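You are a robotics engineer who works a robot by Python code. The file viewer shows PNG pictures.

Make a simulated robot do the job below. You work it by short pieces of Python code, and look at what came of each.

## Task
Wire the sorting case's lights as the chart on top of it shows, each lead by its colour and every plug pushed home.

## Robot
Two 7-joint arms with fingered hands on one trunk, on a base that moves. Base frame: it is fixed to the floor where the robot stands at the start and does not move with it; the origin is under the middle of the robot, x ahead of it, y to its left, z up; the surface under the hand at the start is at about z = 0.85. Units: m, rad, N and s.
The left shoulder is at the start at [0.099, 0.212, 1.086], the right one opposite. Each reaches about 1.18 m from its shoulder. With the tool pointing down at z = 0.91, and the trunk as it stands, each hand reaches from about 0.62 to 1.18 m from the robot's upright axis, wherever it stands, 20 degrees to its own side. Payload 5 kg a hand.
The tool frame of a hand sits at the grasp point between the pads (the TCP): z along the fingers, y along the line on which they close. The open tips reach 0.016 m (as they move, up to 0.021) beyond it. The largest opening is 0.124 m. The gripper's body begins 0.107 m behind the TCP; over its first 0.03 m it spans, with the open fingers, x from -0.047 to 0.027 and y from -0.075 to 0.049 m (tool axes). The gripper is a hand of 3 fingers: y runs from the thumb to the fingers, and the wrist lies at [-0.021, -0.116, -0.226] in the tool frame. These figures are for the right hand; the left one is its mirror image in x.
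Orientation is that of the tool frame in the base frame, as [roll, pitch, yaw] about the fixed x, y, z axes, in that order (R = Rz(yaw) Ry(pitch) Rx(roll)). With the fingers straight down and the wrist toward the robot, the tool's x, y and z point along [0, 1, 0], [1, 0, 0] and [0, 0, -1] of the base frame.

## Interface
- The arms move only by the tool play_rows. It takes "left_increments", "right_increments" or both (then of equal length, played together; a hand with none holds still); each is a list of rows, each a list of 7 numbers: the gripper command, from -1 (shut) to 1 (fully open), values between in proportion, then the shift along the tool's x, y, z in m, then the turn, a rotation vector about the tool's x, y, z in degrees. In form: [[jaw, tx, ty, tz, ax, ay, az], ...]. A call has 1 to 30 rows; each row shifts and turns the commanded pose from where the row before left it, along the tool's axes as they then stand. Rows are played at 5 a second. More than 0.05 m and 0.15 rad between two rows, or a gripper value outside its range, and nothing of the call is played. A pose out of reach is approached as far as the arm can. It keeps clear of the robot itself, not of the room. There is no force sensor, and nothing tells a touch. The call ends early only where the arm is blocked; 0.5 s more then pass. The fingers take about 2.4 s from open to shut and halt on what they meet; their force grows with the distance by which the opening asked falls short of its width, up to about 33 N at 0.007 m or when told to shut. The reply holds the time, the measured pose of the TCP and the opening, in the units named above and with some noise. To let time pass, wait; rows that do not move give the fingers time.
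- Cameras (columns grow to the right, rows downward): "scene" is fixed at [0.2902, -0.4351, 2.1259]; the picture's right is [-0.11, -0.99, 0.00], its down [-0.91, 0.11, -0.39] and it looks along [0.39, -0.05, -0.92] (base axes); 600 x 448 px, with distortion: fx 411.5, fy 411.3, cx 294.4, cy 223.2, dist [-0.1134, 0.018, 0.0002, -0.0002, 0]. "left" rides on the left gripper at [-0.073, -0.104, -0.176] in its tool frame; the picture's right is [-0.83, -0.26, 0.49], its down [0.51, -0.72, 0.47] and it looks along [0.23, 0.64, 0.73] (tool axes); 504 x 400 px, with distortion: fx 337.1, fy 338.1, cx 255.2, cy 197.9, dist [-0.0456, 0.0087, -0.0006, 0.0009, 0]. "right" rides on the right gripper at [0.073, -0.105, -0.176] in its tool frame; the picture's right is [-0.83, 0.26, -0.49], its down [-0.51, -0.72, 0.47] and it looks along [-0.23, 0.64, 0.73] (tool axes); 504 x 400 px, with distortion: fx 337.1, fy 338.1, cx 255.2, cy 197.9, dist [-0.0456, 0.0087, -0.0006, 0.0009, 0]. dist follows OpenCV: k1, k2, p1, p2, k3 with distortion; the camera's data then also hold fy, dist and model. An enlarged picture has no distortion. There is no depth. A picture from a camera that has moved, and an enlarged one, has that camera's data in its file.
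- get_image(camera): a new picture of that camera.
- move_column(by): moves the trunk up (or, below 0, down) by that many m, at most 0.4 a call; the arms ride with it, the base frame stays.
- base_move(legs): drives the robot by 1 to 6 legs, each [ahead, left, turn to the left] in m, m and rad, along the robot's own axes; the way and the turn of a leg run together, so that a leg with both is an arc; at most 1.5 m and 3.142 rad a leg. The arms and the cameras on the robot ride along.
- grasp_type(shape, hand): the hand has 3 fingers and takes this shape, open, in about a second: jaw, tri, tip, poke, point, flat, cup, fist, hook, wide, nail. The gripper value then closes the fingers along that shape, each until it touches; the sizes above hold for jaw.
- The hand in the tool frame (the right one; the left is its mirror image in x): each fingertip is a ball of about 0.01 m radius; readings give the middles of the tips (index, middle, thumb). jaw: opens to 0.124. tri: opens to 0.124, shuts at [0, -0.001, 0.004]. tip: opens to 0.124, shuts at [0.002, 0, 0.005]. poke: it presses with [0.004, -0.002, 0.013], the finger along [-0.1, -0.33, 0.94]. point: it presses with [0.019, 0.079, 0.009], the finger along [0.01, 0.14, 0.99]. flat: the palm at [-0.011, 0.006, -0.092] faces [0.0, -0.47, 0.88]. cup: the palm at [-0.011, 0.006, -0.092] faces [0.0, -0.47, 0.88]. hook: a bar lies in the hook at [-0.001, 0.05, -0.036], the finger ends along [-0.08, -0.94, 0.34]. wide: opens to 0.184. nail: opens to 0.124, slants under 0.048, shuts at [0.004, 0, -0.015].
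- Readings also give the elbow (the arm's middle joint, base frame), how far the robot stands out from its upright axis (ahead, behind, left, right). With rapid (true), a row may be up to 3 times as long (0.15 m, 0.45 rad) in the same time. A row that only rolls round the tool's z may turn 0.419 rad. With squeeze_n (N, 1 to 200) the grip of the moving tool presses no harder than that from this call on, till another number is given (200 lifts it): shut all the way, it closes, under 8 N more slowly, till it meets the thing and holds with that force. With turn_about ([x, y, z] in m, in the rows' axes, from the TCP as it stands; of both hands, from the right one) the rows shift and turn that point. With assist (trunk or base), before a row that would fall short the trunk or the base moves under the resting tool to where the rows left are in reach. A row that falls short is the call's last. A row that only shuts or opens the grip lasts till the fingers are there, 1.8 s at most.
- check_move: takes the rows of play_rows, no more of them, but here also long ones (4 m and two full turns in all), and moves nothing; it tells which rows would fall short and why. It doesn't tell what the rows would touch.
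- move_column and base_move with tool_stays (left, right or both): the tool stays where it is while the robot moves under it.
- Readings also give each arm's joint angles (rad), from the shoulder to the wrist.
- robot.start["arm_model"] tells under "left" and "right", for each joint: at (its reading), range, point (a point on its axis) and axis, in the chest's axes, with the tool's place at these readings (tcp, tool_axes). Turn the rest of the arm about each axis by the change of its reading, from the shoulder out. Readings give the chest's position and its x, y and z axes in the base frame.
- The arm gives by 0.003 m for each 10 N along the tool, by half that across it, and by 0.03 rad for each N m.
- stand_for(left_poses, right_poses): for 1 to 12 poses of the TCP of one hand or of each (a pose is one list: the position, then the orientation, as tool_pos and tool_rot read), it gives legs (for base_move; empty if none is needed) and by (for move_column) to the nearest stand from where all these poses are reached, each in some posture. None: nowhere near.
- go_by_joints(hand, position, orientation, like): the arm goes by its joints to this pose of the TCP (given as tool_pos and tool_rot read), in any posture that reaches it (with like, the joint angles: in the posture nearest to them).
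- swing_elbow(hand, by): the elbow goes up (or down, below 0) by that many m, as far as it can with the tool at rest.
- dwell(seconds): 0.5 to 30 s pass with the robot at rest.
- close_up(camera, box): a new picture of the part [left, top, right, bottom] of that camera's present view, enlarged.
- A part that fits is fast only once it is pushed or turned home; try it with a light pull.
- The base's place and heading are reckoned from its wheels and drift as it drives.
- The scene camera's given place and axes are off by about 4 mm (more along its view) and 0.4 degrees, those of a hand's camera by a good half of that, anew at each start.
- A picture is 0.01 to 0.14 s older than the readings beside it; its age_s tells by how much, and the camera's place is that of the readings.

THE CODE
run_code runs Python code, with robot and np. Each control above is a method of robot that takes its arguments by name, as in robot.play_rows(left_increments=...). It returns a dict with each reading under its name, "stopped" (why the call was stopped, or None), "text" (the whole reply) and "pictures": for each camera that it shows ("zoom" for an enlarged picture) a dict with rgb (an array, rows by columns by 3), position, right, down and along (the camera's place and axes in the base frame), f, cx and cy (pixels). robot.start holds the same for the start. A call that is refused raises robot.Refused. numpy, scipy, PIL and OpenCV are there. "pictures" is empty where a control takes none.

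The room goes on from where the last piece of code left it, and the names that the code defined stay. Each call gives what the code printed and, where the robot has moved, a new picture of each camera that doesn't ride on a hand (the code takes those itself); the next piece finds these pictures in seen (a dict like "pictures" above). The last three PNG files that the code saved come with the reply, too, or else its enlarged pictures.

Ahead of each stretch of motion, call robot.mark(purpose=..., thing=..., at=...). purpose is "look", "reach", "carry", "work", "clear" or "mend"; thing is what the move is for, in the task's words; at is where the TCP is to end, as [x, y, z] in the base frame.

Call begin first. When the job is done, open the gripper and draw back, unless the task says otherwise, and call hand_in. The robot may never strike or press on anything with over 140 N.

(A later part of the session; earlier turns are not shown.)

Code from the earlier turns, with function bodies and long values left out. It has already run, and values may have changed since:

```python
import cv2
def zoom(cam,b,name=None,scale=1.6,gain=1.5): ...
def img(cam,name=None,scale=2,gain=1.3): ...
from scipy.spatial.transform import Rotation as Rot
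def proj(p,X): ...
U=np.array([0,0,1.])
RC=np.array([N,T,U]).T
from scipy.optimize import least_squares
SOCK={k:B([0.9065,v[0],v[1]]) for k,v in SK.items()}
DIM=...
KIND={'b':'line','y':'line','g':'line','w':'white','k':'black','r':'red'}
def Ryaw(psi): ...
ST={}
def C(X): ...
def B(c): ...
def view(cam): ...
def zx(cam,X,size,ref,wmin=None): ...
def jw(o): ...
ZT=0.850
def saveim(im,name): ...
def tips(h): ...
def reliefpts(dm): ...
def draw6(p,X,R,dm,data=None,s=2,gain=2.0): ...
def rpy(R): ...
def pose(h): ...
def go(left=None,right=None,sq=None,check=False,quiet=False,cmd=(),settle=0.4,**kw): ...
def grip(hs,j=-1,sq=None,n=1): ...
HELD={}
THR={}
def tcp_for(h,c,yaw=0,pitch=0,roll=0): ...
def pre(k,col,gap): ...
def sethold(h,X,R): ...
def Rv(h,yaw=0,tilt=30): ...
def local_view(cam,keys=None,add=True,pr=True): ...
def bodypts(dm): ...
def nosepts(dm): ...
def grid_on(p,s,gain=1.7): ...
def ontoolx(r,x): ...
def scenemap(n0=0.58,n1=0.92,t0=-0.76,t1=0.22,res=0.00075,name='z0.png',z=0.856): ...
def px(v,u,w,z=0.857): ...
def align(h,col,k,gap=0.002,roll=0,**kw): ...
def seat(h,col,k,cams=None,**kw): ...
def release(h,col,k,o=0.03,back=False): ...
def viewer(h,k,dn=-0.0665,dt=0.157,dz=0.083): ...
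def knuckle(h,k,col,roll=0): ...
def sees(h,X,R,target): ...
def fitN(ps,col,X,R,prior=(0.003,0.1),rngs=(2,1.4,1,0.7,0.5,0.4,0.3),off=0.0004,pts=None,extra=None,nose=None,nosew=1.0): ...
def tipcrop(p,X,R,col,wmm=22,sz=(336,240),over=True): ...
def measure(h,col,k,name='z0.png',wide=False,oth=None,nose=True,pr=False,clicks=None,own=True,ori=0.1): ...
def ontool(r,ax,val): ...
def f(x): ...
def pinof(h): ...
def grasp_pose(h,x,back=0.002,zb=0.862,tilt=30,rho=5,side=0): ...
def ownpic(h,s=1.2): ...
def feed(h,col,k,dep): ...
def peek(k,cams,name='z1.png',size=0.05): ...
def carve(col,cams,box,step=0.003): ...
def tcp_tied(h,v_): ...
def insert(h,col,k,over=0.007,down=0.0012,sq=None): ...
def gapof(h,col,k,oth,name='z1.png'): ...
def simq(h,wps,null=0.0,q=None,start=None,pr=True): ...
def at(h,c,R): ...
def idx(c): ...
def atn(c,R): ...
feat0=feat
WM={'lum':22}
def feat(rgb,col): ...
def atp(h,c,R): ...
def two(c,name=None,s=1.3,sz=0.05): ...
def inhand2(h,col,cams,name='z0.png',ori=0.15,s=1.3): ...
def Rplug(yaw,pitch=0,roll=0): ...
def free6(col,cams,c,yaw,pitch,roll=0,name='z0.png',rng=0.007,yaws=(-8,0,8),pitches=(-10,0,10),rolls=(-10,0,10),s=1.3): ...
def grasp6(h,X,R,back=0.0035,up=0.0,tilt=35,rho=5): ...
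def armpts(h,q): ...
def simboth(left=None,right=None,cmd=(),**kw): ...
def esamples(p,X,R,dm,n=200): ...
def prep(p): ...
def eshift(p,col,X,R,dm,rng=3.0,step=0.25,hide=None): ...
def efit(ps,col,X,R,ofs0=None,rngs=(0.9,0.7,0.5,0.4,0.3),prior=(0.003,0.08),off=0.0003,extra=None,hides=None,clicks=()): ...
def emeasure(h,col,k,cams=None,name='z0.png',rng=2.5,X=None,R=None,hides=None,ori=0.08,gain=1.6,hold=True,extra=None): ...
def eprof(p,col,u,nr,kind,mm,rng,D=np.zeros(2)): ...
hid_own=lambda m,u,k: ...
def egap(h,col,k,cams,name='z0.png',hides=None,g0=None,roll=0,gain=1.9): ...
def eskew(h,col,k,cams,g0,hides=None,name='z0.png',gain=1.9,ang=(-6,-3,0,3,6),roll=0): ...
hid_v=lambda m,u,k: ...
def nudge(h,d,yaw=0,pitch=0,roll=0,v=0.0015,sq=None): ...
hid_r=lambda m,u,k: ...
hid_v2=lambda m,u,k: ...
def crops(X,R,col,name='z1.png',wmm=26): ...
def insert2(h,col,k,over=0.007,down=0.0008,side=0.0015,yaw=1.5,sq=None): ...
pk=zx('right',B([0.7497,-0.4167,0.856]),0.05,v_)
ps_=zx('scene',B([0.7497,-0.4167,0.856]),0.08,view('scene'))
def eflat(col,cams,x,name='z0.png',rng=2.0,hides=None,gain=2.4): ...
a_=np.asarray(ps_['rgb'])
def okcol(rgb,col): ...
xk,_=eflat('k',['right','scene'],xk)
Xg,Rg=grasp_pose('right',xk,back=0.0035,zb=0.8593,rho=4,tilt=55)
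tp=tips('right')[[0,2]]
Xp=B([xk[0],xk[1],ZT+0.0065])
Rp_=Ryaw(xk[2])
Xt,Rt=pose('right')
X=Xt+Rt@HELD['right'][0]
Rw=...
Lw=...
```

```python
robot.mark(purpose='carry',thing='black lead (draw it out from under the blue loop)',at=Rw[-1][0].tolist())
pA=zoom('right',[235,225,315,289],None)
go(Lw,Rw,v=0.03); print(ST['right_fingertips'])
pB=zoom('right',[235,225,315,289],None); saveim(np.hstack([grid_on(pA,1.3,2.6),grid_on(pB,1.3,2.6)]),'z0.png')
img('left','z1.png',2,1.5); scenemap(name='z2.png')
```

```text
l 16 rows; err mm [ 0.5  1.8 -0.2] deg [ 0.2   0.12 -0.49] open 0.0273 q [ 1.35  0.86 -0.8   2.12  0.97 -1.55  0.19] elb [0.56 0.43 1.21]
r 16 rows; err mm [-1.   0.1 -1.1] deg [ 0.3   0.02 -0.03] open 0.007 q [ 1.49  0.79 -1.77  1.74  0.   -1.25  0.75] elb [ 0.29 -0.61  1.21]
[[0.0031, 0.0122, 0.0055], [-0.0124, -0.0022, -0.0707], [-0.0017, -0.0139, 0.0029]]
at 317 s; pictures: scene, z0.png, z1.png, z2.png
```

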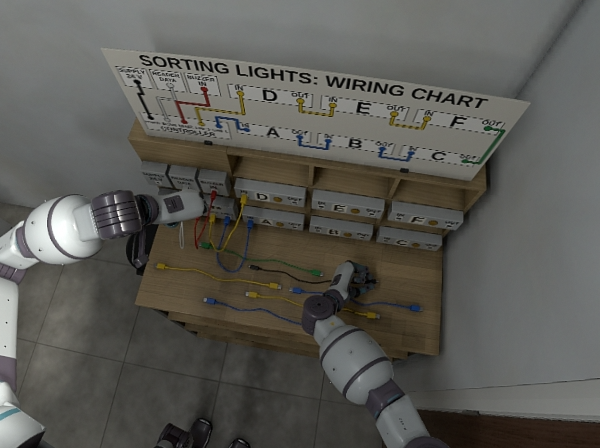

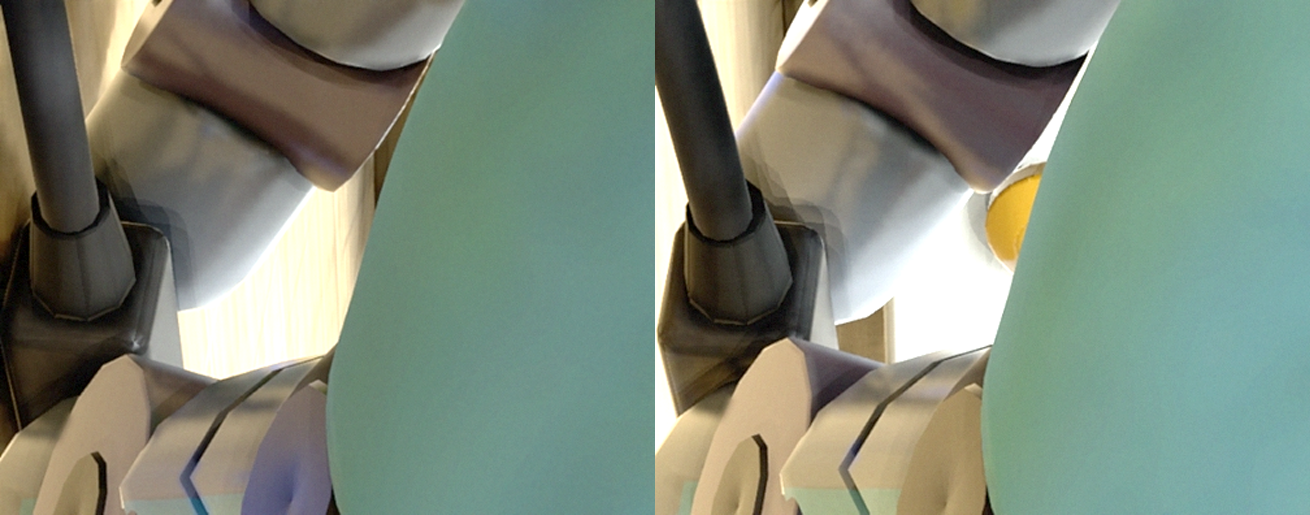

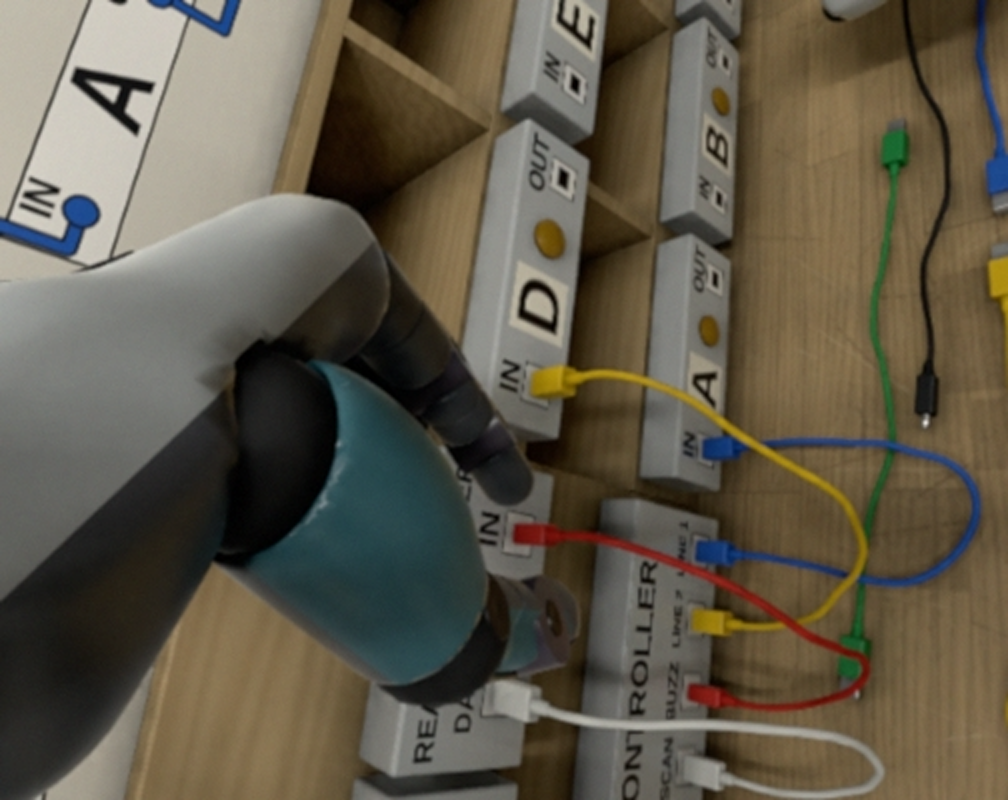

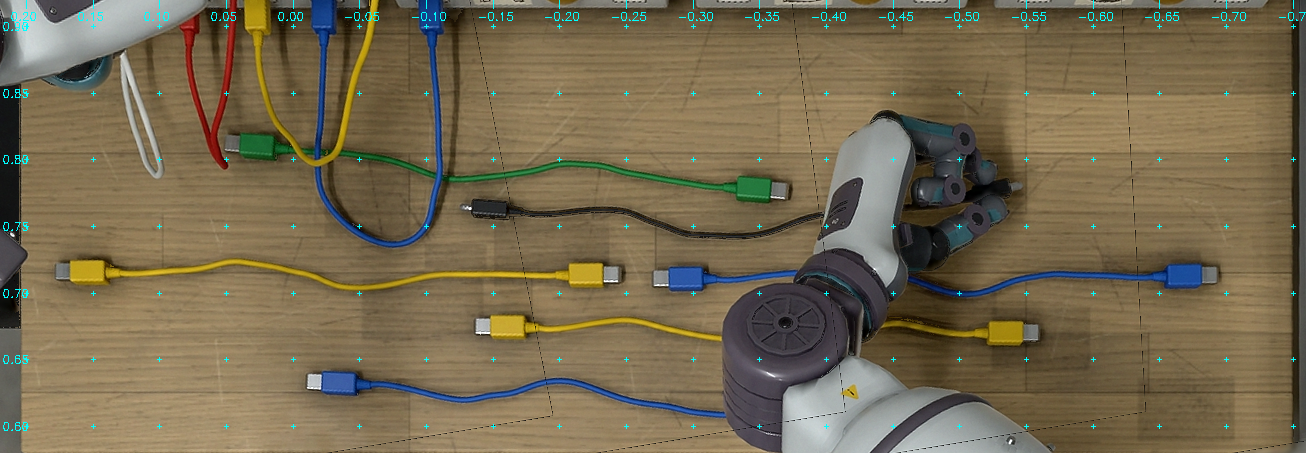

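```python
Rw=[tcp_for('right',[0.768,-0.524,0.945],yaw=-74),tcp_for('right',[0.768,-0.522,1.01],yaw=-66),tcp_for('right',[0.768,-0.507,1.052],yaw=-62)]
Lw=[atp('left',[0.76,-0.11,1.16],Rv('left',60,15)),atp('left',[0.757,-0.195,1.06],Rv('left',80,14)),atp('left',[0.760,-0.212,0.915],Rv('left',87,15))+(jw(0.026),)]
simboth(Lw,Rw,v=0.03); go(Lw,Rw,v=0.03,check=True);
```

```text
1: gap 0.331(9,5) wall 0.076 chord 0.559 marg 0.39 0.76 q6 -1.56 -1.25
2: gap 0.319(9,5) wall 0.073 chord 0.543 marg 0.40 0.76 q6 -1.60 -1.24
3: gap 0.301(9,5) wall 0.069 chord 0.516 marg 0.34 0.74 q6 -1.66 -1.22
4: gap 0.282(9,5) wall 0.064 chord 0.486 marg 0.28 0.72 q6 -1.73 -1.20
5: gap 0.264(9,5) wall 0.060 chord 0.457 marg 0.22 0.71 q6 -1.79 -1.18
6: gap 0.239(12,5) wall 0.055 chord 0.427 marg 0.17 0.69 q6 -1.84 -1.16
7: gap 0.200(12,5) wall 0.050 chord 0.393 marg 0.14 0.66 q6 -1.87 -1.13
8: gap 0.157(12,5) wall 0.045 chord 0.357 marg 0.11 0.64 q6 -1.90 -1.11
9: gap 0.116(12,5) wall 0.041 chord 0.325 marg 0.09 0.62 q6 -1.92 -1.08
10: gap 0.082(12,5) wall 0.037 chord 0.301 marg 0.08 0.60 q6 -1.93 -1.05
11: gap 0.060(12,5) wall 0.034 chord 0.287 marg 0.08 0.59 q6 -1.93 -1.03
12: gap 0.044(12,5) wall 0.032 chord 0.278 marg 0.09 0.58 q6 -1.91 -1.03
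13: gap 0.038(12,5) wall 0.031 chord 0.274 marg 0.11 0.57 q6 -1.89 -1.02
14: gap 0.037(12,6) wall 0.030 chord 0.274 marg 0.14 0.56 q6 -1.87 -1.01
15: gap 0.041(12,12) wall 0.029 chord 0.280 marg 0.16 0.55 q6 -1.85 -1.01
16: gap 0.040(12,12) wall 0.029 chord 0.286 marg 0.18 0.55 q6 -1.83 -1.01
17: gap 0.042(12,12) wall 0.029 chord 0.289 marg 0.18 0.54 q6 -1.83 -1.01
17: gap 0.042(12,12) wall 0.029 chord 0.289 marg 0.18 0.54 q6 -1.83 -1.01
17 rows: every row is in reach
left fingertips at the last pose, as now bent (base frame): [[0.699, -0.416, 0.914], [0.671, -0.41, 0.978], [0.652, -0.401, 0.917]]
right fingertips at the last pose, as now bent (base frame): [[0.619, -0.686, 1.053], [0.589, -0.638, 1.109], [0.593, -0.693, 1.056]]
at 317 s; pictures: scene
```

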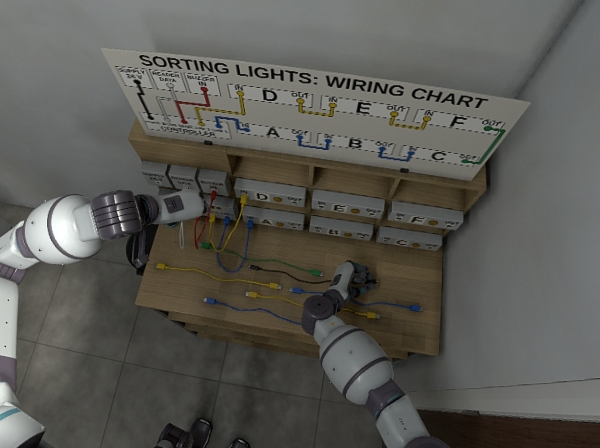

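```python
Rw=[tcp_for('right',[0.778,-0.524,0.945],yaw=-68,roll=-4),tcp_for('right',[0.792,-0.518,1.005],yaw=-55,roll=-11,pitch=4),tcp_for('right',[0.800,-0.500,1.045],yaw=-48,roll=-16,pitch=6)]
Lw=[atp('left',[0.765,-0.10,1.16],Rv('left',55,14)),atp('left',[0.762,-0.185,1.06],Rv('left',76,12)),atp('left',[0.762,-0.205,0.915],Rv('left',85,14))+(jw(0.026),)]
simboth(Lw,Rw,v=0.03);
```

```text
1: gap 0.330(9,5) wall 0.076 chord 0.558 marg 0.40 0.77 q6 -1.56 -1.24
2: gap 0.318(9,5) wall 0.071 chord 0.539 marg 0.40 0.76 q6 -1.60 -1.21
3: gap 0.298(9,5) wall 0.064 chord 0.507 marg 0.35 0.74 q6 -1.65 -1.16
4: gap 0.280(9,5) wall 0.058 chord 0.474 marg 0.30 0.72 q6 -1.71 -1.10
5: gap 0.263(9,5) wall 0.053 chord 0.442 marg 0.25 0.71 q6 -1.76 -1.05
6: gap 0.227(12,5) wall 0.048 chord 0.407 marg 0.22 0.70 q6 -1.79 -1.00
7: gap 0.184(12,5) wall 0.045 chord 0.372 marg 0.19 0.69 q6 -1.82 -0.95
8: gap 0.143(12,5) wall 0.042 chord 0.339 marg 0.17 0.69 q6 -1.84 -0.91
9: gap 0.110(12,5) wall 0.040 chord 0.313 marg 0.15 0.69 q6 -1.86 -0.86
10: gap 0.088(12,5) wall 0.039 chord 0.297 marg 0.14 0.70 q6 -1.86 -0.84
11: gap 0.075(12,5) wall 0.039 chord 0.286 marg 0.15 0.70 q6 -1.85 -0.83
12: gap 0.071(12,5) wall 0.039 chord 0.279 marg 0.17 0.70 q6 -1.84 -0.82
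13: gap 0.073(12,12) wall 0.039 chord 0.278 marg 0.18 0.70 q6 -1.83 -0.82
14: gap 0.069(12,12) wall 0.040 chord 0.283 marg 0.20 0.70 q6 -1.81 -0.81
15: gap 0.074(12,12) wall 0.040 chord 0.288 marg 0.21 0.70 q6 -1.80 -0.81
16: gap 0.077(12,12) wall 0.040 chord 0.291 marg 0.21 0.70 q6 -1.79 -0.81
16: gap 0.077(12,12) wall 0.040 chord 0.291 marg 0.21 0.70 q6 -1.79 -0.81
at 317 s; pictures: none, as the robot has not moved
```

```python
robot.mark(purpose='reach',thing='black lead, left plug',at=atp('left',[0.762,-0.205,0.863],Lw[-1][1])[0].tolist())
go(Lw,Rw,v=0.03,settle=0.8); print(ST['right_fingertips'])
img('left','z1.png',2,1.6); scenemap(name='z2.png')
v_=local_view('left'); pk=zx('left',B([0.762,-0.205,0.86]),0.09,v_); saveim(grid_on(pk,2,2.4),'z0.png')
```

```text
l 16 rows; err mm [-0.7 -1.9  2.5] deg [-0.15 -0.05  0.36] open 0.0266 q [ 1.18  0.32 -1.16  1.7   0.26 -1.81  1.13] elb [0.56 0.2  1.07]
r 16 rows; err mm [ 1.6 -0.8 -2.5] deg [0.04 0.36 0.1 ] open 0.0057 q [ 1.92  0.9  -1.91  1.81  0.7  -0.77 -0.04] elb [ 0.26 -0.65  1.36]
[[0.0032, 0.0136, 0.007], [-0.0124, -0.0022, -0.0707], [-0.0017, -0.0139, 0.0029]]
   left tie Aout[0.1 1. ] Bin[-0.2  1.1] bad []
at 321 s; pictures: scene, z1.png, z2.png, z0.png
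```

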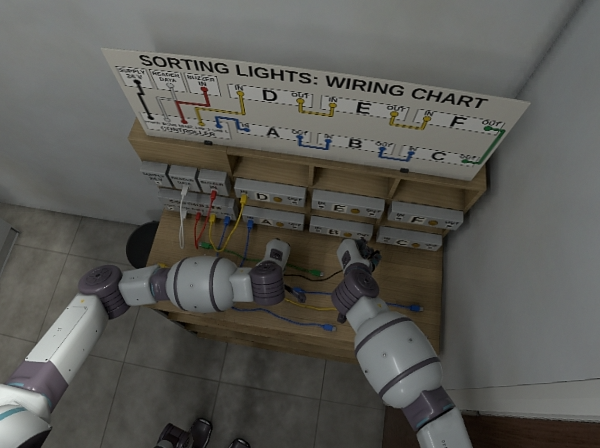

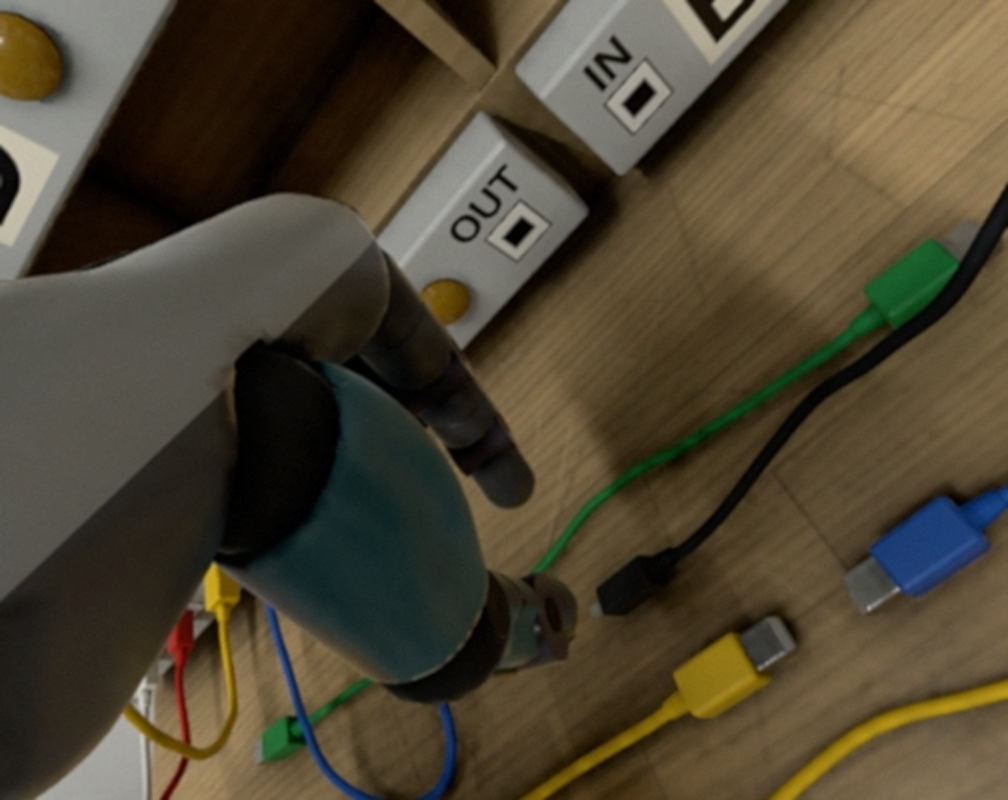

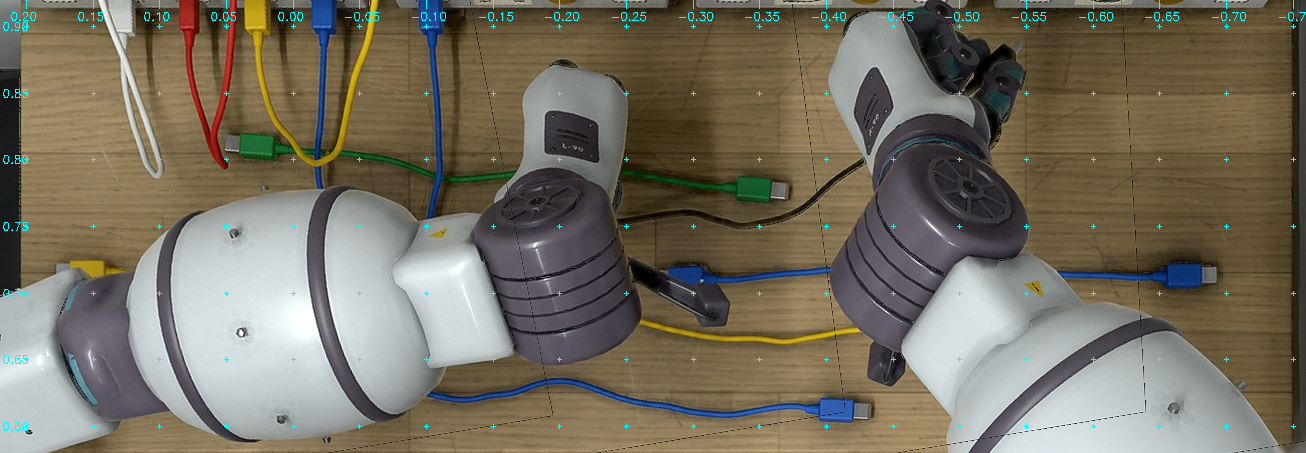

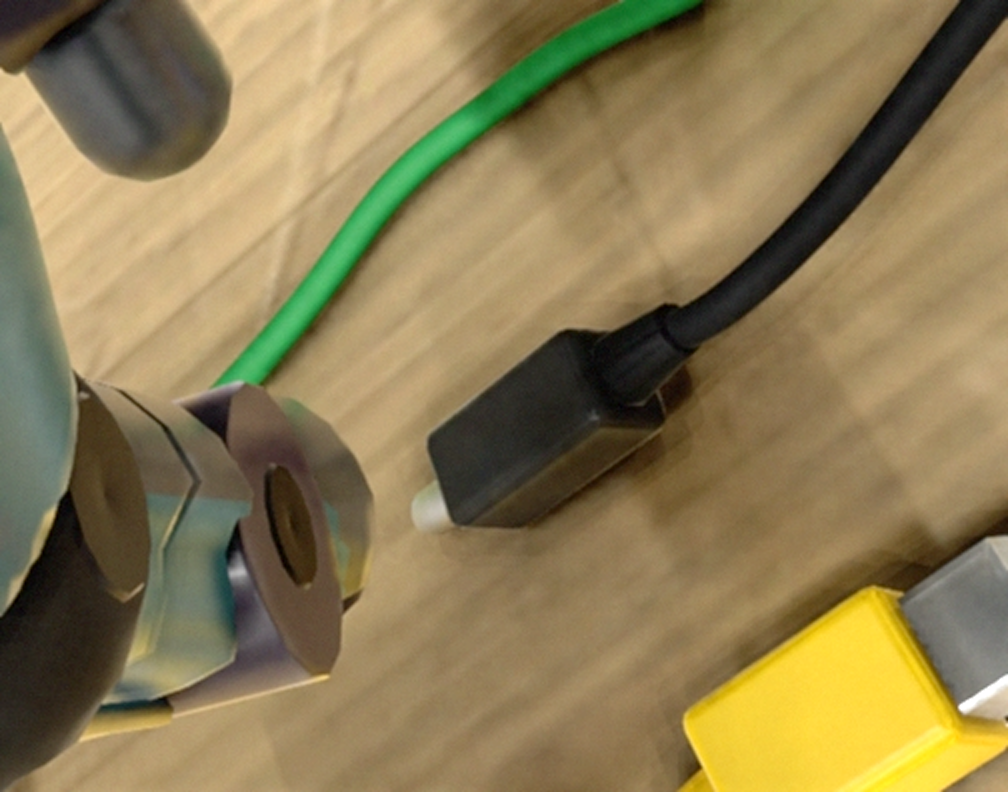

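```python
def estand(col,cams,c,yaw,pitch,roll=0,name='z0.png',rng=6.0,gain=2.4,yaws=(-6,0,6),pitches=(-7,0,7),rolls=(-10,0,10),hides=None):
    dm=DIM[KIND[col]]; X=B(c); allp=np.vstack([bodypts(dm),nosepts(dm)]); hides=hides or [None]*len(cams)
    ps=[prep(zx(cm,X,0.055 if cm!='scene' else 0.08,local_view(cm,pr=False))) for cm in cams]; p=ps[0]
    def drop(X,R):
        los=X-p['position']; return X-los*(((X+allp@R.T)[:,2].min()-ZT)/los[2])
    R=Rplug(yaw,pitch,roll); X=drop(X,R); D,s_=eshift(p,col,X,R,dm,rng=rng,step=0.6,hide=hides[0]); X=drop(X+(D[0]*p['right']+D[1]*p['down'])*1e-3,R); c_=[]
    for y_ in yaws:
        for p_ in pitches:
            for r_ in rolls:
                R=Rplug(yaw+y_,pitch+p_,roll+r_); X1=drop(X,R); D,s_=eshift(p,col,X1,R,dm,rng=1.0,step=0.5,hide=hides[0]); c_.append((s_,drop(X1+(D[0]*p['right']+D[1]*p['down'])*1e-3,R),R))
    c_.sort(key=lambda t:-t[0]); out=[efit(ps,col,X1,R1,rngs=(1.2,0.9,0.7,0.5,0.4,0.3),prior=(0.004,0.2),off=0.0004,hides=hides,extra=lambda X,R:[((X+allp@R.T)[:,2].min()-ZT)/0.0002]) for s_,X1,R1 in c_[:3]]
    X,R,q,data,ofs=max(out,key=lambda t:t[2]['inl']); print(col,C(X),rpy(R),q,[(rpy(o[1]).tolist(),o[2]['inl']) for o in out])
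    s=2 if len(ps)==1 else 1.3; saveim(np.hstack([draw6(p,X+f,R,dm,data,s=s*396/p['rgb'].shape[0],gain=gain)[:int(394*s)] for p,f in zip(ps,ofs)]),name); return X,R
c_=px(pk,272,215,0.860); print(c_)
XL,RL=estand('k',['left'],c_,88,16)
```

```text
[ 0.7549 -0.2077  0.86  ]
k [ 0.7558 -0.2068  0.8589] [-5.2 14.4 82.1] {'n': [123], 'inl': 99, 'off': array([0.2, 0.1])} [([-5.2, 14.5, 82.1], 98), ([-5.2, 14.4, 82.1], 99), ([-5.1, 14.3, 82.1], 98)]
at 321 s; pictures: z0.png
```

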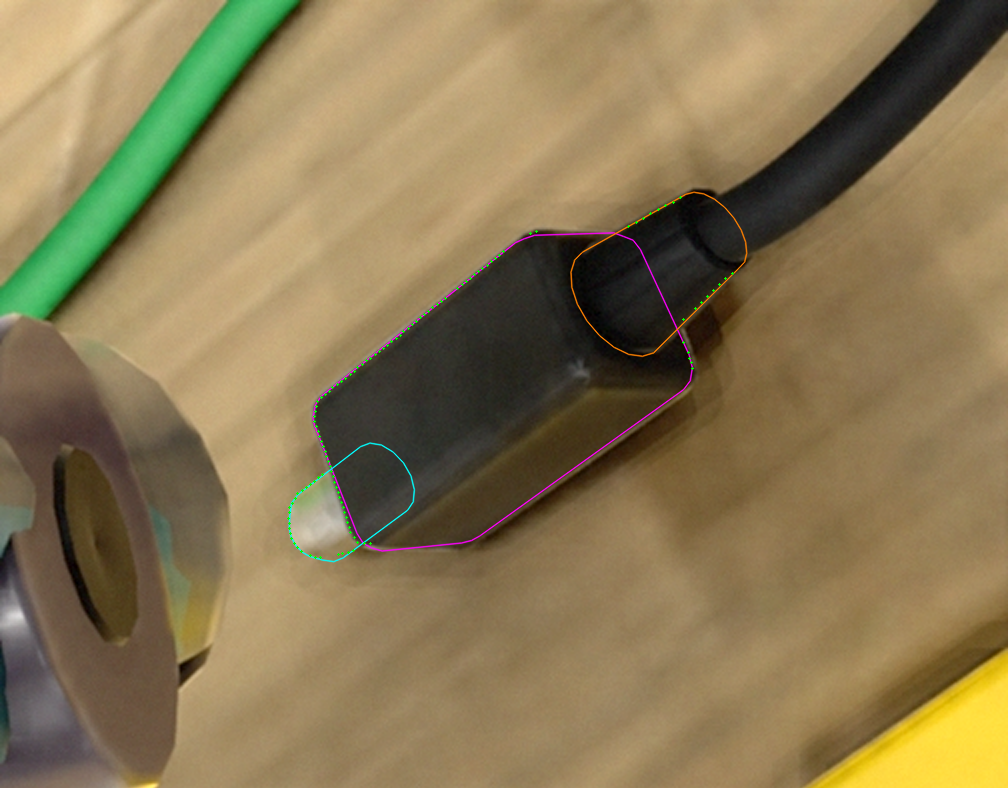

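```python
DIM['black'].update(r=0.0016,L=0.0272)
RL=Rplug(82.5,14.4,0); Xg,Rg=grasp6('left',XL,RL,back=0.0035,up=0.0018,tilt=37,rho=4); print(C(Xg+Rg@pinof('left')))
simboth([(Xg,Rg)],None)
go(left=[(Xg+0.014*U,Rg,jw(0.022),0.016),(Xg,Rg,None,0.007)],settle=0.2); print(tips('left')[[0,2]].round(4).tolist())
grip(['left'],sq=18,n=2); tp=tips('left')[[0,2]]; print(tp.round(4).tolist(),((np.array([B(c) for c in tp])-XL)@RL*1e3).round(1))
sethold('left',XL+RL[:,1]*((B(tp.mean(0))-XL)@RL[:,1]),RL)
Xt,Rt=pose('left'); X=Xt+Rt@HELD['left'][0]
saveim(draw6(zx('left',X,0.05,local_view('left',pr=False)),X,RL,DIM['black'],None,s=2,gain=2.6),'z0.png')
```

```text
[ 0.7554 -0.2097  0.8616]
1: gap 0.085(12,12) wall 0.043  marg 0.19 q6 -1.81
2: gap 0.089(5,12) wall 0.043  marg 0.19 q6 -1.81
2: gap 0.089(5,12) wall 0.043  marg 0.19 q6 -1.81
l 6 rows; err mm [0.8 0.2 3.4] deg [ 0.07  0.19 -0.07] open 0.0212 q [ 1.17  0.28 -1.29  1.62  0.14 -1.81  1.13] elb [0.56 0.18 1.06]
[[0.7772, -0.2131, 0.8651], [0.7367, -0.2064, 0.8656]]
l open 0.0054 tips [-0.0034, 0.0094, 0.0051] [0.0018, -0.0149, 0.0035] dev [0.2 0.8 2.4]
[[0.7653, -0.213, 0.8628], [0.7415, -0.206, 0.8645]] [[ -5.7 -10.2   2.5]
 [ -2.5  14.4   5.1]]
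at 325 s; pictures: scene, z0.png
```

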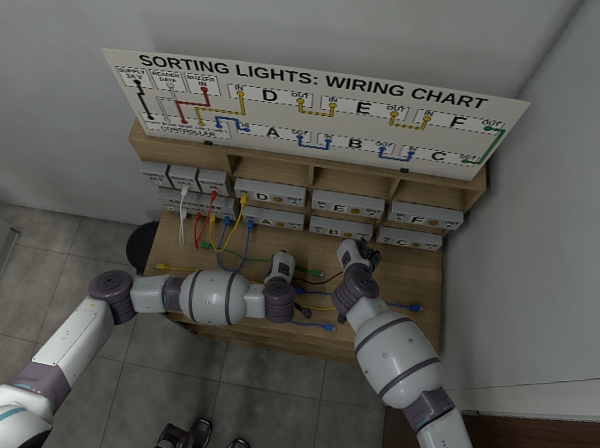

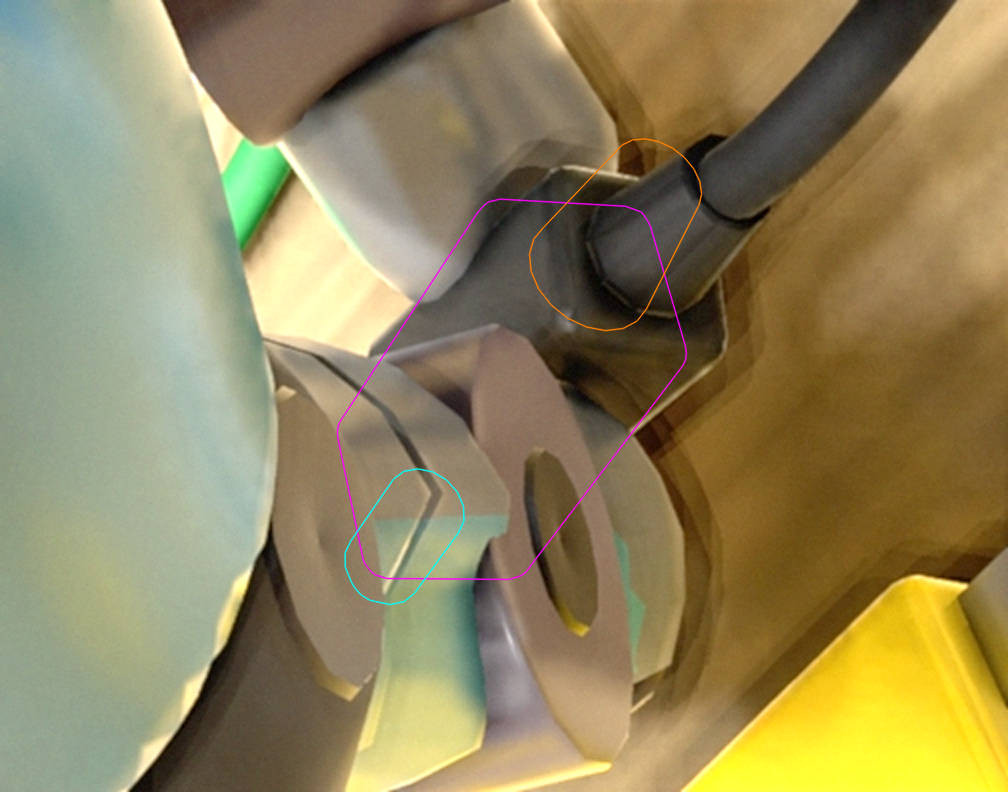

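```python
def einhand(h,col,name='z0.png',yaws=(-12,-6,0,6,12),pitches=(-8,0,8),rolls=(-10,0,10),rng=4.0,gain=2.6,hide=None):
    dm=DIM[KIND[col]]; Xt,Rt=pose(h); X=Xt+Rt@HELD[h][0]; R0=Rt@HELD[h][1]; tp=Xt+np.array(ST[h+'_fingertips'])[[0,2]]@Rt.T; s_=1 if h=='left' else -1
    p=prep(zx(h,X,0.05,view(h))); hide=hide or (lambda m,u,k:(k==2)|((m[:,0]>-0.006)&(m[:,2]<0))|((m[:,0]>0.011)&(s_*m[:,1]>-0.003)))
    def slide(X,R):
        los=X-p['position']; return X+los*((tp.mean(0)-X)@R[:,1]/(los@R[:,1]))
    c_=[]
    for y_ in yaws:
        for p_ in pitches:
            for r_ in rolls:
                R=R0@Rot.from_euler('xyz',[r_,p_,y_],degrees=True).as_matrix(); D,sc=eshift(p,col,X,R,dm,rng=rng,step=0.65,hide=hide); c_.append((sc,slide(X+(D[0]*p['right']+D[1]*p['down'])*1e-3,R),R))
    c_.sort(key=lambda t:-t[0]); out=[efit([p],col,X1,R1,rngs=(1.0,0.8,0.6,0.4,0.3),prior=(0.004,0.15),off=0.00005,hides=[hide],extra=lambda X,R:[(tp.mean(0)-X)@R[:,1]/0.0003]) for sc,X1,R1 in c_[:5]]
    X,R,q,data,ofs=max(out,key=lambda t:t[2]['inl']); print(h[0],col,C(X),rpy(R),'tips',((tp-X)@R*1e3).round(1).tolist(),q['n'],[(rpy(o[1]).tolist(),o[2]['inl']) for o in out])
    saveim(draw6(p,X,R,dm,data,s=2,gain=gain),name); sethold(h,X,R); return X,R
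okcol0=okcol
def okcol(rgb,col):
    if col=='k': L_=rgb.mean(-1); return (L_<WM.get('klum',32))&(rgb[...,1]<1.25*rgb[...,0]+2)&(rgb[...,2]>WM.get('kb',0.72)*rgb[...,0]-2.0)
    return okcol0(rgb,col)
WM.update(klum=26,kb=0.45)
X,R=einhand('left','k')
```

```text
l k [ 0.7526 -0.2095  0.8598] [11.  10.9 78.4] tips [[-1.4, -12.3, 5.2], [0.3, 12.4, 2.6]] [49] [([9.7, 18.1, 71.1], 32), ([11.0, 10.9, 78.4], 34), ([9.5, 18.0, 71.1], 31), ([-3.0, 27.3, 77.1], 29), ([8.6, 18.4, 70.6], 30)]
at 325 s; pictures: z0.png
```

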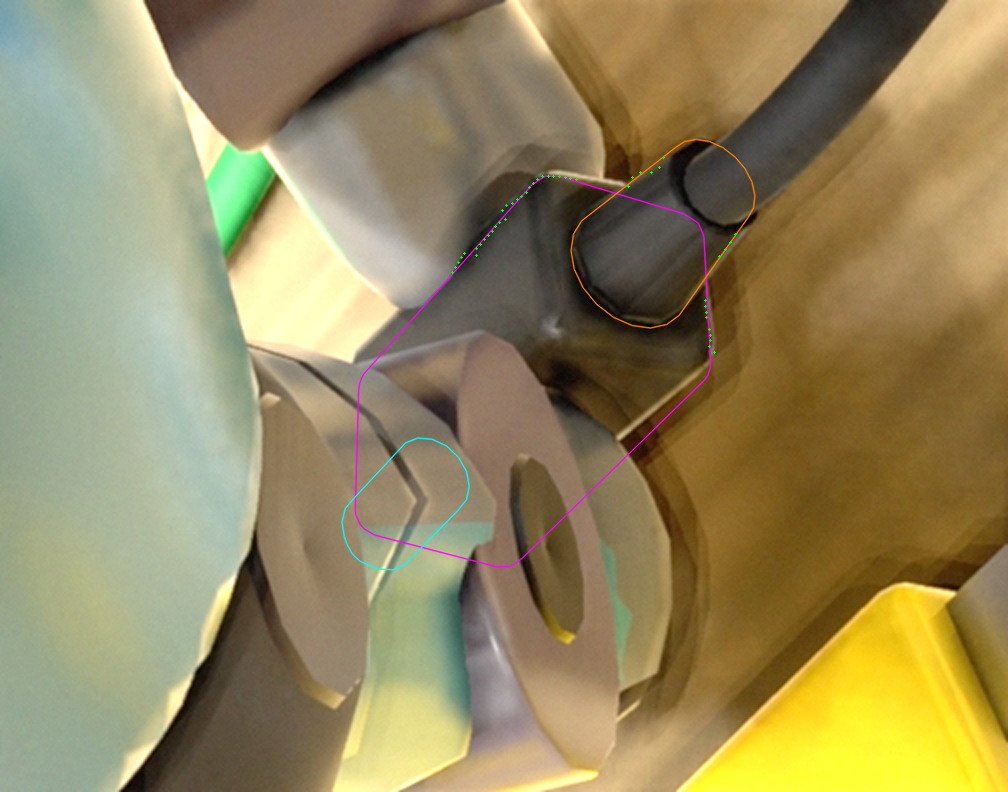

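```python
def hulld(p,pts3,uv):
    P=proj(p,pts3); idx=cv2.convexHull(P.astype(np.float32),returnPoints=False)[:,0]; P=P[idx]; Q=np.roll(P,-1,0); d=Q-P; l=np.linalg.norm(d,axis=1); ok=l>1e-6
    nr=np.c_[d[ok,1],-d[ok,0]]/l[ok,None]; nr*=np.sign(((P[ok]-P.mean(0))*nr).sum(1))[:,None]
    return ((np.asarray(uv,float)[:,None]-P[ok][None])*nr[None]).sum(2).max(1)
def clickfit(views,col,X,R,extra=None,prior=(0.004,0.2),off=0.0003,dm=None):
    dm=dm or DIM[KIND[col]]; parts=dict(b=bodypts(dm),r=reliefpts(dm),n=nosepts(dm)); n=len(views)
    un=lambda x:(X+R@x[:3],R@Rot.from_rotvec(x[3:6]).as_matrix()); of=lambda x,i:x[6+2*i]*views[i][0]['right']+x[7+2*i]*views[i][0]['down']
    def res(x):
        X1,R1=un(x); e=[]
        for i,(p,s,cl) in enumerate(views):
            mm=p['f']/((X-p['position'])@p['along'])/1000
            for k,v in cl.items():
                if k=='pt':
                    for m3,uv in v: e.append((proj(p,X1+of(x,i)+R1@np.array(m3))-((np.array(uv)+.5)/s-.5))/mm/0.25)
                else: e.append(hulld(p,X1+of(x,i)+parts[k]@R1.T,(np.array(v)+.5)/s-.5)/mm/0.15)
        e+=[x[:3]/prior[0],x[3:6]/prior[1],x[6:]/off]
        if extra: e.append(extra(X1,R1))
        return np.concatenate(e)
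    so=least_squares(res,np.zeros(6+2*n),x_scale=[.001]*3+[.05]*3+[.001]*(2*n)); X1,R1=un(so.x); sd=np.sqrt(np.diag(np.linalg.inv(so.jac.T@so.jac)))
    print('res',np.round(so.fun[:-6-2*n],1).tolist(),'sd',np.r_[sd[:3]*1e3,np.degrees(sd[3:6])].round(2)); return X1,R1,[of(so.x,i) for i in range(n)]
Xt,Rt=pose('left'); tp=Xt+np.array(ST['left_fingertips'])[[0,2]]@Rt.T
Xc=XL+RL[:,1]*((tp.mean(0)-XL)@RL[:,1]); p=zx('left',Xc,0.05,view('left')); saveim(grid_on(p,2,3.2),'z1.png')
```

```text
at 325 s; pictures: z1.png
```

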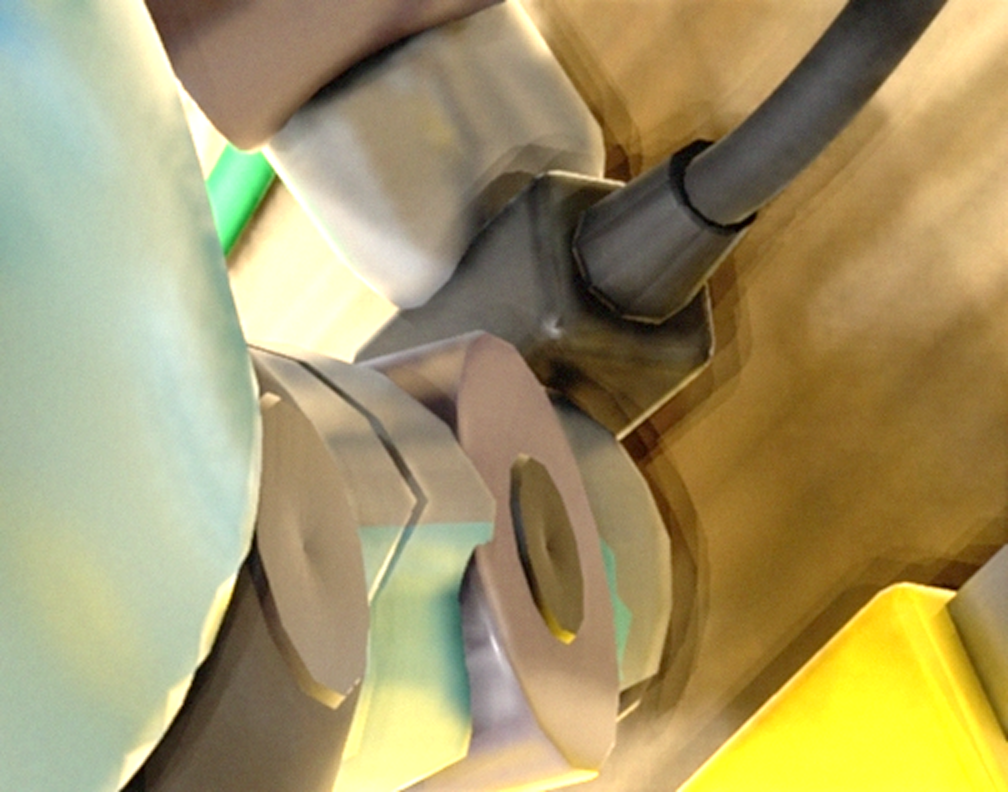

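```python
cl=dict(b=[(358,355),(398,312),(538,178),(556,171),(622,183),(708,288),(713,345),(700,370),(620,440)],r=[(632,180),(670,158),(698,139),(757,213),(730,255),(706,282)])
X,R,ofs=clickfit([(p,2,cl)],'k',Xc,RL,extra=lambda X,R:[(tp.mean(0)-X)@R[:,1]/0.0007],off=0.00003)
print(C(X),rpy(R),((tp-X)@R*1e3).round(1).tolist()); saveim(draw6(p,X,R,DIM['black'],None,s=2,gain=3.0),'z0.png'); sethold('left',X,R)
```

```text
res [-1.2, -0.1, -1.0, -0.6, 1.0, -0.1, -0.6, -2.2, -1.6, 0.6, -0.7, 0.3, -0.4, 1.6, 1.0, -0.6] sd [0.83 0.56 0.51 2.05 1.18 1.1 ]
[ 0.7543 -0.2091  0.8589] [ 5.9  9.3 76.2] [[-1.7, -11.1, 4.8], [-0.9, 13.8, 4.1]]
at 325 s; pictures: z0.png
```

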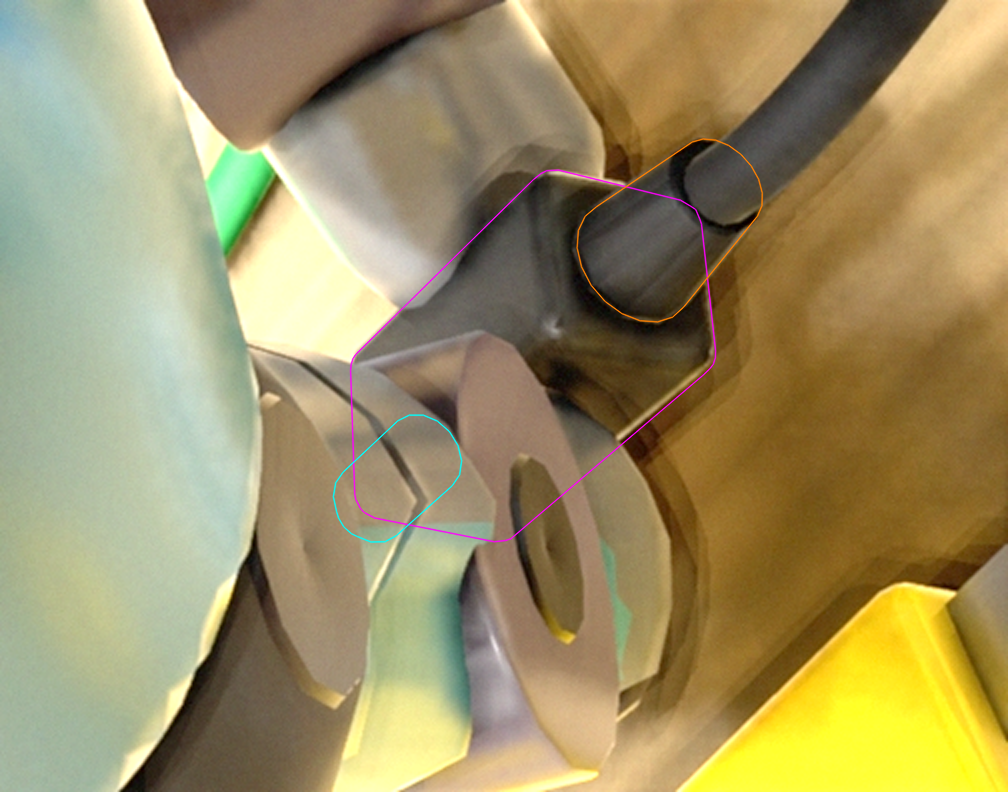

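```python
knuckle('left','POW','k'); knuckle('right','SUP','k')
Lw=[tcp_for('left',[0.757,-0.200,0.93],yaw=70,pitch=6,roll=3),tcp_for('left',[0.765,-0.14,1.12],yaw=50),tcp_for('left',[0.765,0.03,1.16],yaw=20),tcp_for('left',[0.78,0.18,1.07],yaw=3),tcp_for('left',[0.835,0.175,0.925]),tcp_for('left',pre('POW','k',0.009))+(None,0.012)]
Rw=[tcp_for('right',[0.80,-0.485,1.055],yaw=-45,roll=-13,pitch=6),tcp_for('right',[0.79,-0.40,1.13],yaw=-32,pitch=12,roll=-5),tcp_for('right',[0.778,-0.20,1.15],yaw=-12,pitch=15),tcp_for('right',[0.79,-0.04,1.15],yaw=10,pitch=10),tcp_for('right',[0.835,0.035,1.13],yaw=22,pitch=6),tcp_for('right',[0.848,0.043,1.122],yaw=25,pitch=6)]
simboth(Lw,Rw,v=0.035); print(sees('right',*Rw[-1][:2],SOCK['POW']))
robot.mark(purpose='carry',thing='black lead to POWER',at=Lw[-1][0].tolist())
pA=zoom('left',[230,225,310,289],None)
go(Lw[:1],Rw[:1],v=0.015,settle=0.2); print(ST['left_fingertips'],ST['right_fingertips'])
pB=zoom('left',[230,225,310,289],None); saveim(np.hstack([grid_on(pA,1.3,2.8),grid_on(pB,1.3,2.8)]),'z0.png')
go(Lw[1:],Rw[1:],v=0.035,check=True);
```

```text
knuckle clearance mm [10.  3.  5. 12.] at t,z [0.13  0.974] tool z [ 0.53 -0.1  -0.84] y [ 0.11 -0.98  0.19]
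knuckle clearance mm [41. 24. 17. 19.] at t,z [0.19  1.142] tool z [ 0.82  0.05 -0.57] y [-0.    1.    0.08]
1: gap 0.088(5,12) wall 0.043 chord 0.309 marg 0.19 0.66 q6 -1.82 -0.77
3: gap 0.082(12,12) wall 0.039 chord 0.285 marg 0.15 0.68 q6 -1.85 -0.74
5: gap 0.077(12,12) wall 0.035 chord 0.261 marg 0.14 0.66 q6 -1.87 -0.69
7: gap 0.093(12,12) wall 0.033 chord 0.244 marg 0.13 0.63 q6 -1.87 -0.65
9: gap 0.093(8,8) wall 0.033 chord 0.234 marg 0.17 0.61 q6 -1.84 -0.62
11: gap 0.094(8,8) wall 0.036 chord 0.227 marg 0.28 0.58 q6 -1.73 -0.59
13: gap 0.098(8,8) wall 0.046 chord 0.222 marg 0.27 0.55 q6 -1.53 -0.57
15: gap 0.104(8,8) wall 0.062 chord 0.218 marg 0.21 0.54 q6 -1.28 -0.56
17: gap 0.106(9,9) wall 0.082 chord 0.219 marg 0.21 0.54 q6 -1.01 -0.52
19: gap 0.118(9,9) wall 0.107 chord 0.232 marg 0.25 0.57 q6 -0.73 -0.48
21: gap 0.130(9,9) wall 0.134 chord 0.242 marg 0.33 0.62 q6 -0.50 -0.44
23: gap 0.116(8,9) wall 0.158 chord 0.232 marg 0.41 0.68 q6 -0.41 -0.44
25: gap 0.116(8,9) wall 0.187 chord 0.238 marg 0.53 0.79 q6 -0.33 -0.47
27: gap 0.132(8,9) wall 0.207 chord 0.255 marg 0.65 0.79 q6 -0.30 -0.55
29: gap 0.133(8,11) wall 0.217 chord 0.262 marg 0.71 0.76 q6 -0.31 -0.58
31: gap 0.132(8,11) wall 0.223 chord 0.264 marg 0.76 0.75 q6 -0.32 -0.62
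33: gap 0.130(8,11) wall 0.225 chord 0.264 marg 0.78 0.74 q6 -0.33 -0.64
33: gap 0.130(8,11) wall 0.225 chord 0.264 marg 0.78 0.74 q6 -0.33 -0.64
clear 54 mm, px 95,243, dist 0.45, az 58, el 39
l 6 rows; err mm [-0.7  0.4 -3.6] deg [0.31 0.24 0.31] open 0.0044 q [ 1.25  0.33 -1.31  1.75  0.15 -1.86  1.05] elb [0.58 0.2  1.09]
r 6 rows; err mm [ 1.  -0.3  0.8] deg [-0.18 -0.22  0.13] open 0.0057 q [ 1.92  0.93 -1.89  1.85  0.67 -0.72 -0.03] elb [ 0.25 -0.66  1.36]
[[-0.0031, 0.0112, 0.0052], [0.012, -0.0028, -0.071], [0.0009, -0.0167, 0.0041]] [[0.0032, 0.0136, 0.007], [-0.0124, -0.0022, -0.0707], [-0.0017, -0.0139, 0.0029]]
31 rows: every row is in reach
left fingertips at the last pose, as now bent (base frame): [[0.883, -0.09, 0.9], [0.861, -0.058, 0.969], [0.89, -0.063, 0.898]]
right fingertips at the last pose, as now bent (base frame): [[0.822, -0.171, 1.126], [0.778, -0.198, 1.187], [0.827, -0.198, 1.128]]
at 326 s; pictures: scene, z0.png
```

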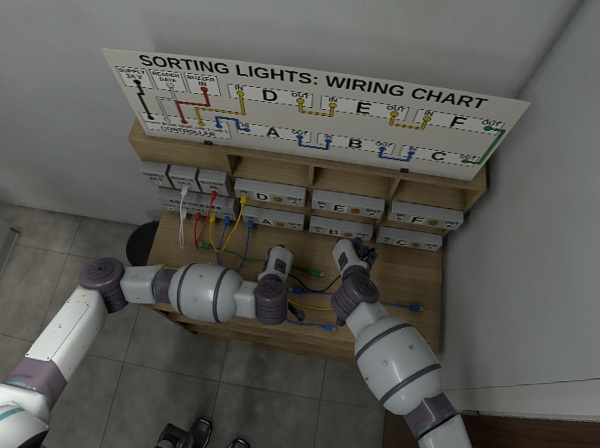

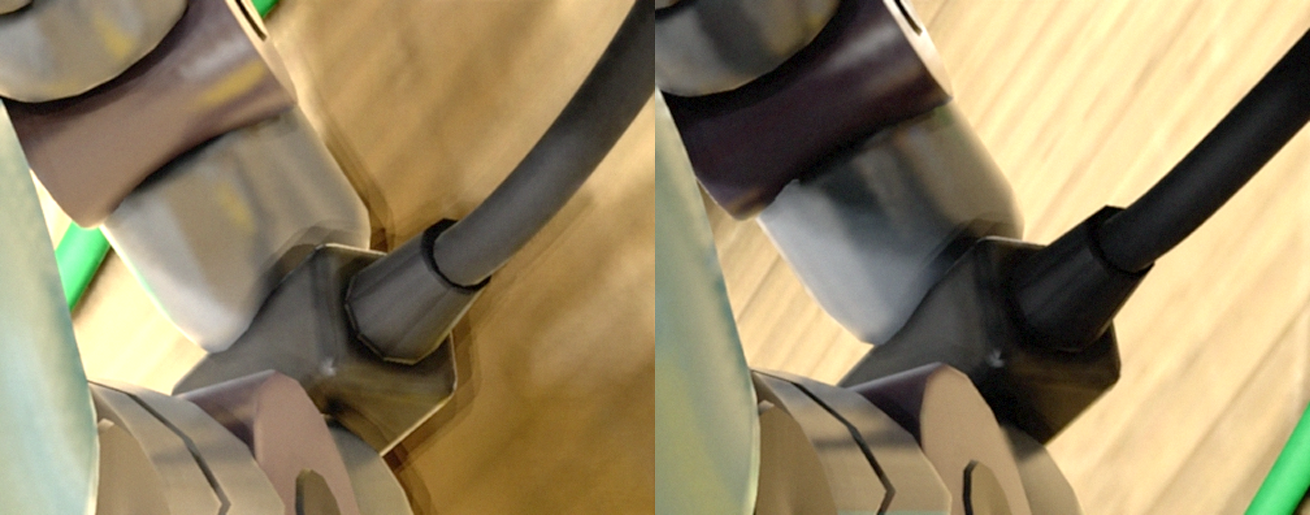

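```python
go(Lw[1:],Rw[1:],v=0.035,settle=0.5,cmd=('left','right'))
print(ST['t'],ST['left_fingertips'],ST['right_fingertips'])
img('right','z1.png',2,1.5)
def look3(h,col,cams,name='z0.png',gain=1.9,s=1.3):
    Xt,Rt=pose(h); X=Xt+Rt@HELD[h][0]; R=Rt@HELD[h][1]
    ps=[zx(c,X+(0.008*R[:,0] if c!=h else 0),0.05 if c!='scene' else 0.08,local_view(c,pr=False)) for c in cams]
    saveim(np.hstack([draw6(p,X,R,DIM[KIND[col]],None,s=s,gain=gain)[:int(394*s)] for p in ps]),name); return ps,X,R
ps,X,R=look3('left','k',['left','right'],gain=2.6)
```

```text
l 31 rows; err mm [ 0.4 -0.6 -2. ] deg [ 0.05  0.02 -0.07] open 0.0054 q [ 1.09  1.24 -1.21  1.74  1.73 -0.32 -1.17] elb [0.43 0.57 1.23]
r 31 rows; err mm [ 1.4  0.6 -0.8] deg [-0.02 -0.29  0.02] open 0.0078 q [ 1.73  0.35 -1.54  1.56  2.   -0.56 -1.65] elb [ 0.46 -0.47  1.29]
333.5 [[-0.004, 0.0109, 0.006], [0.012, -0.0028, -0.071], [0.0011, -0.0165, 0.0027]] [[0.0026, 0.0126, 0.0056], [-0.0124, -0.0022, -0.0707], [0.0005, -0.0141, 0.0029]]
at 334 s; pictures: scene, z1.png, z0.png
```

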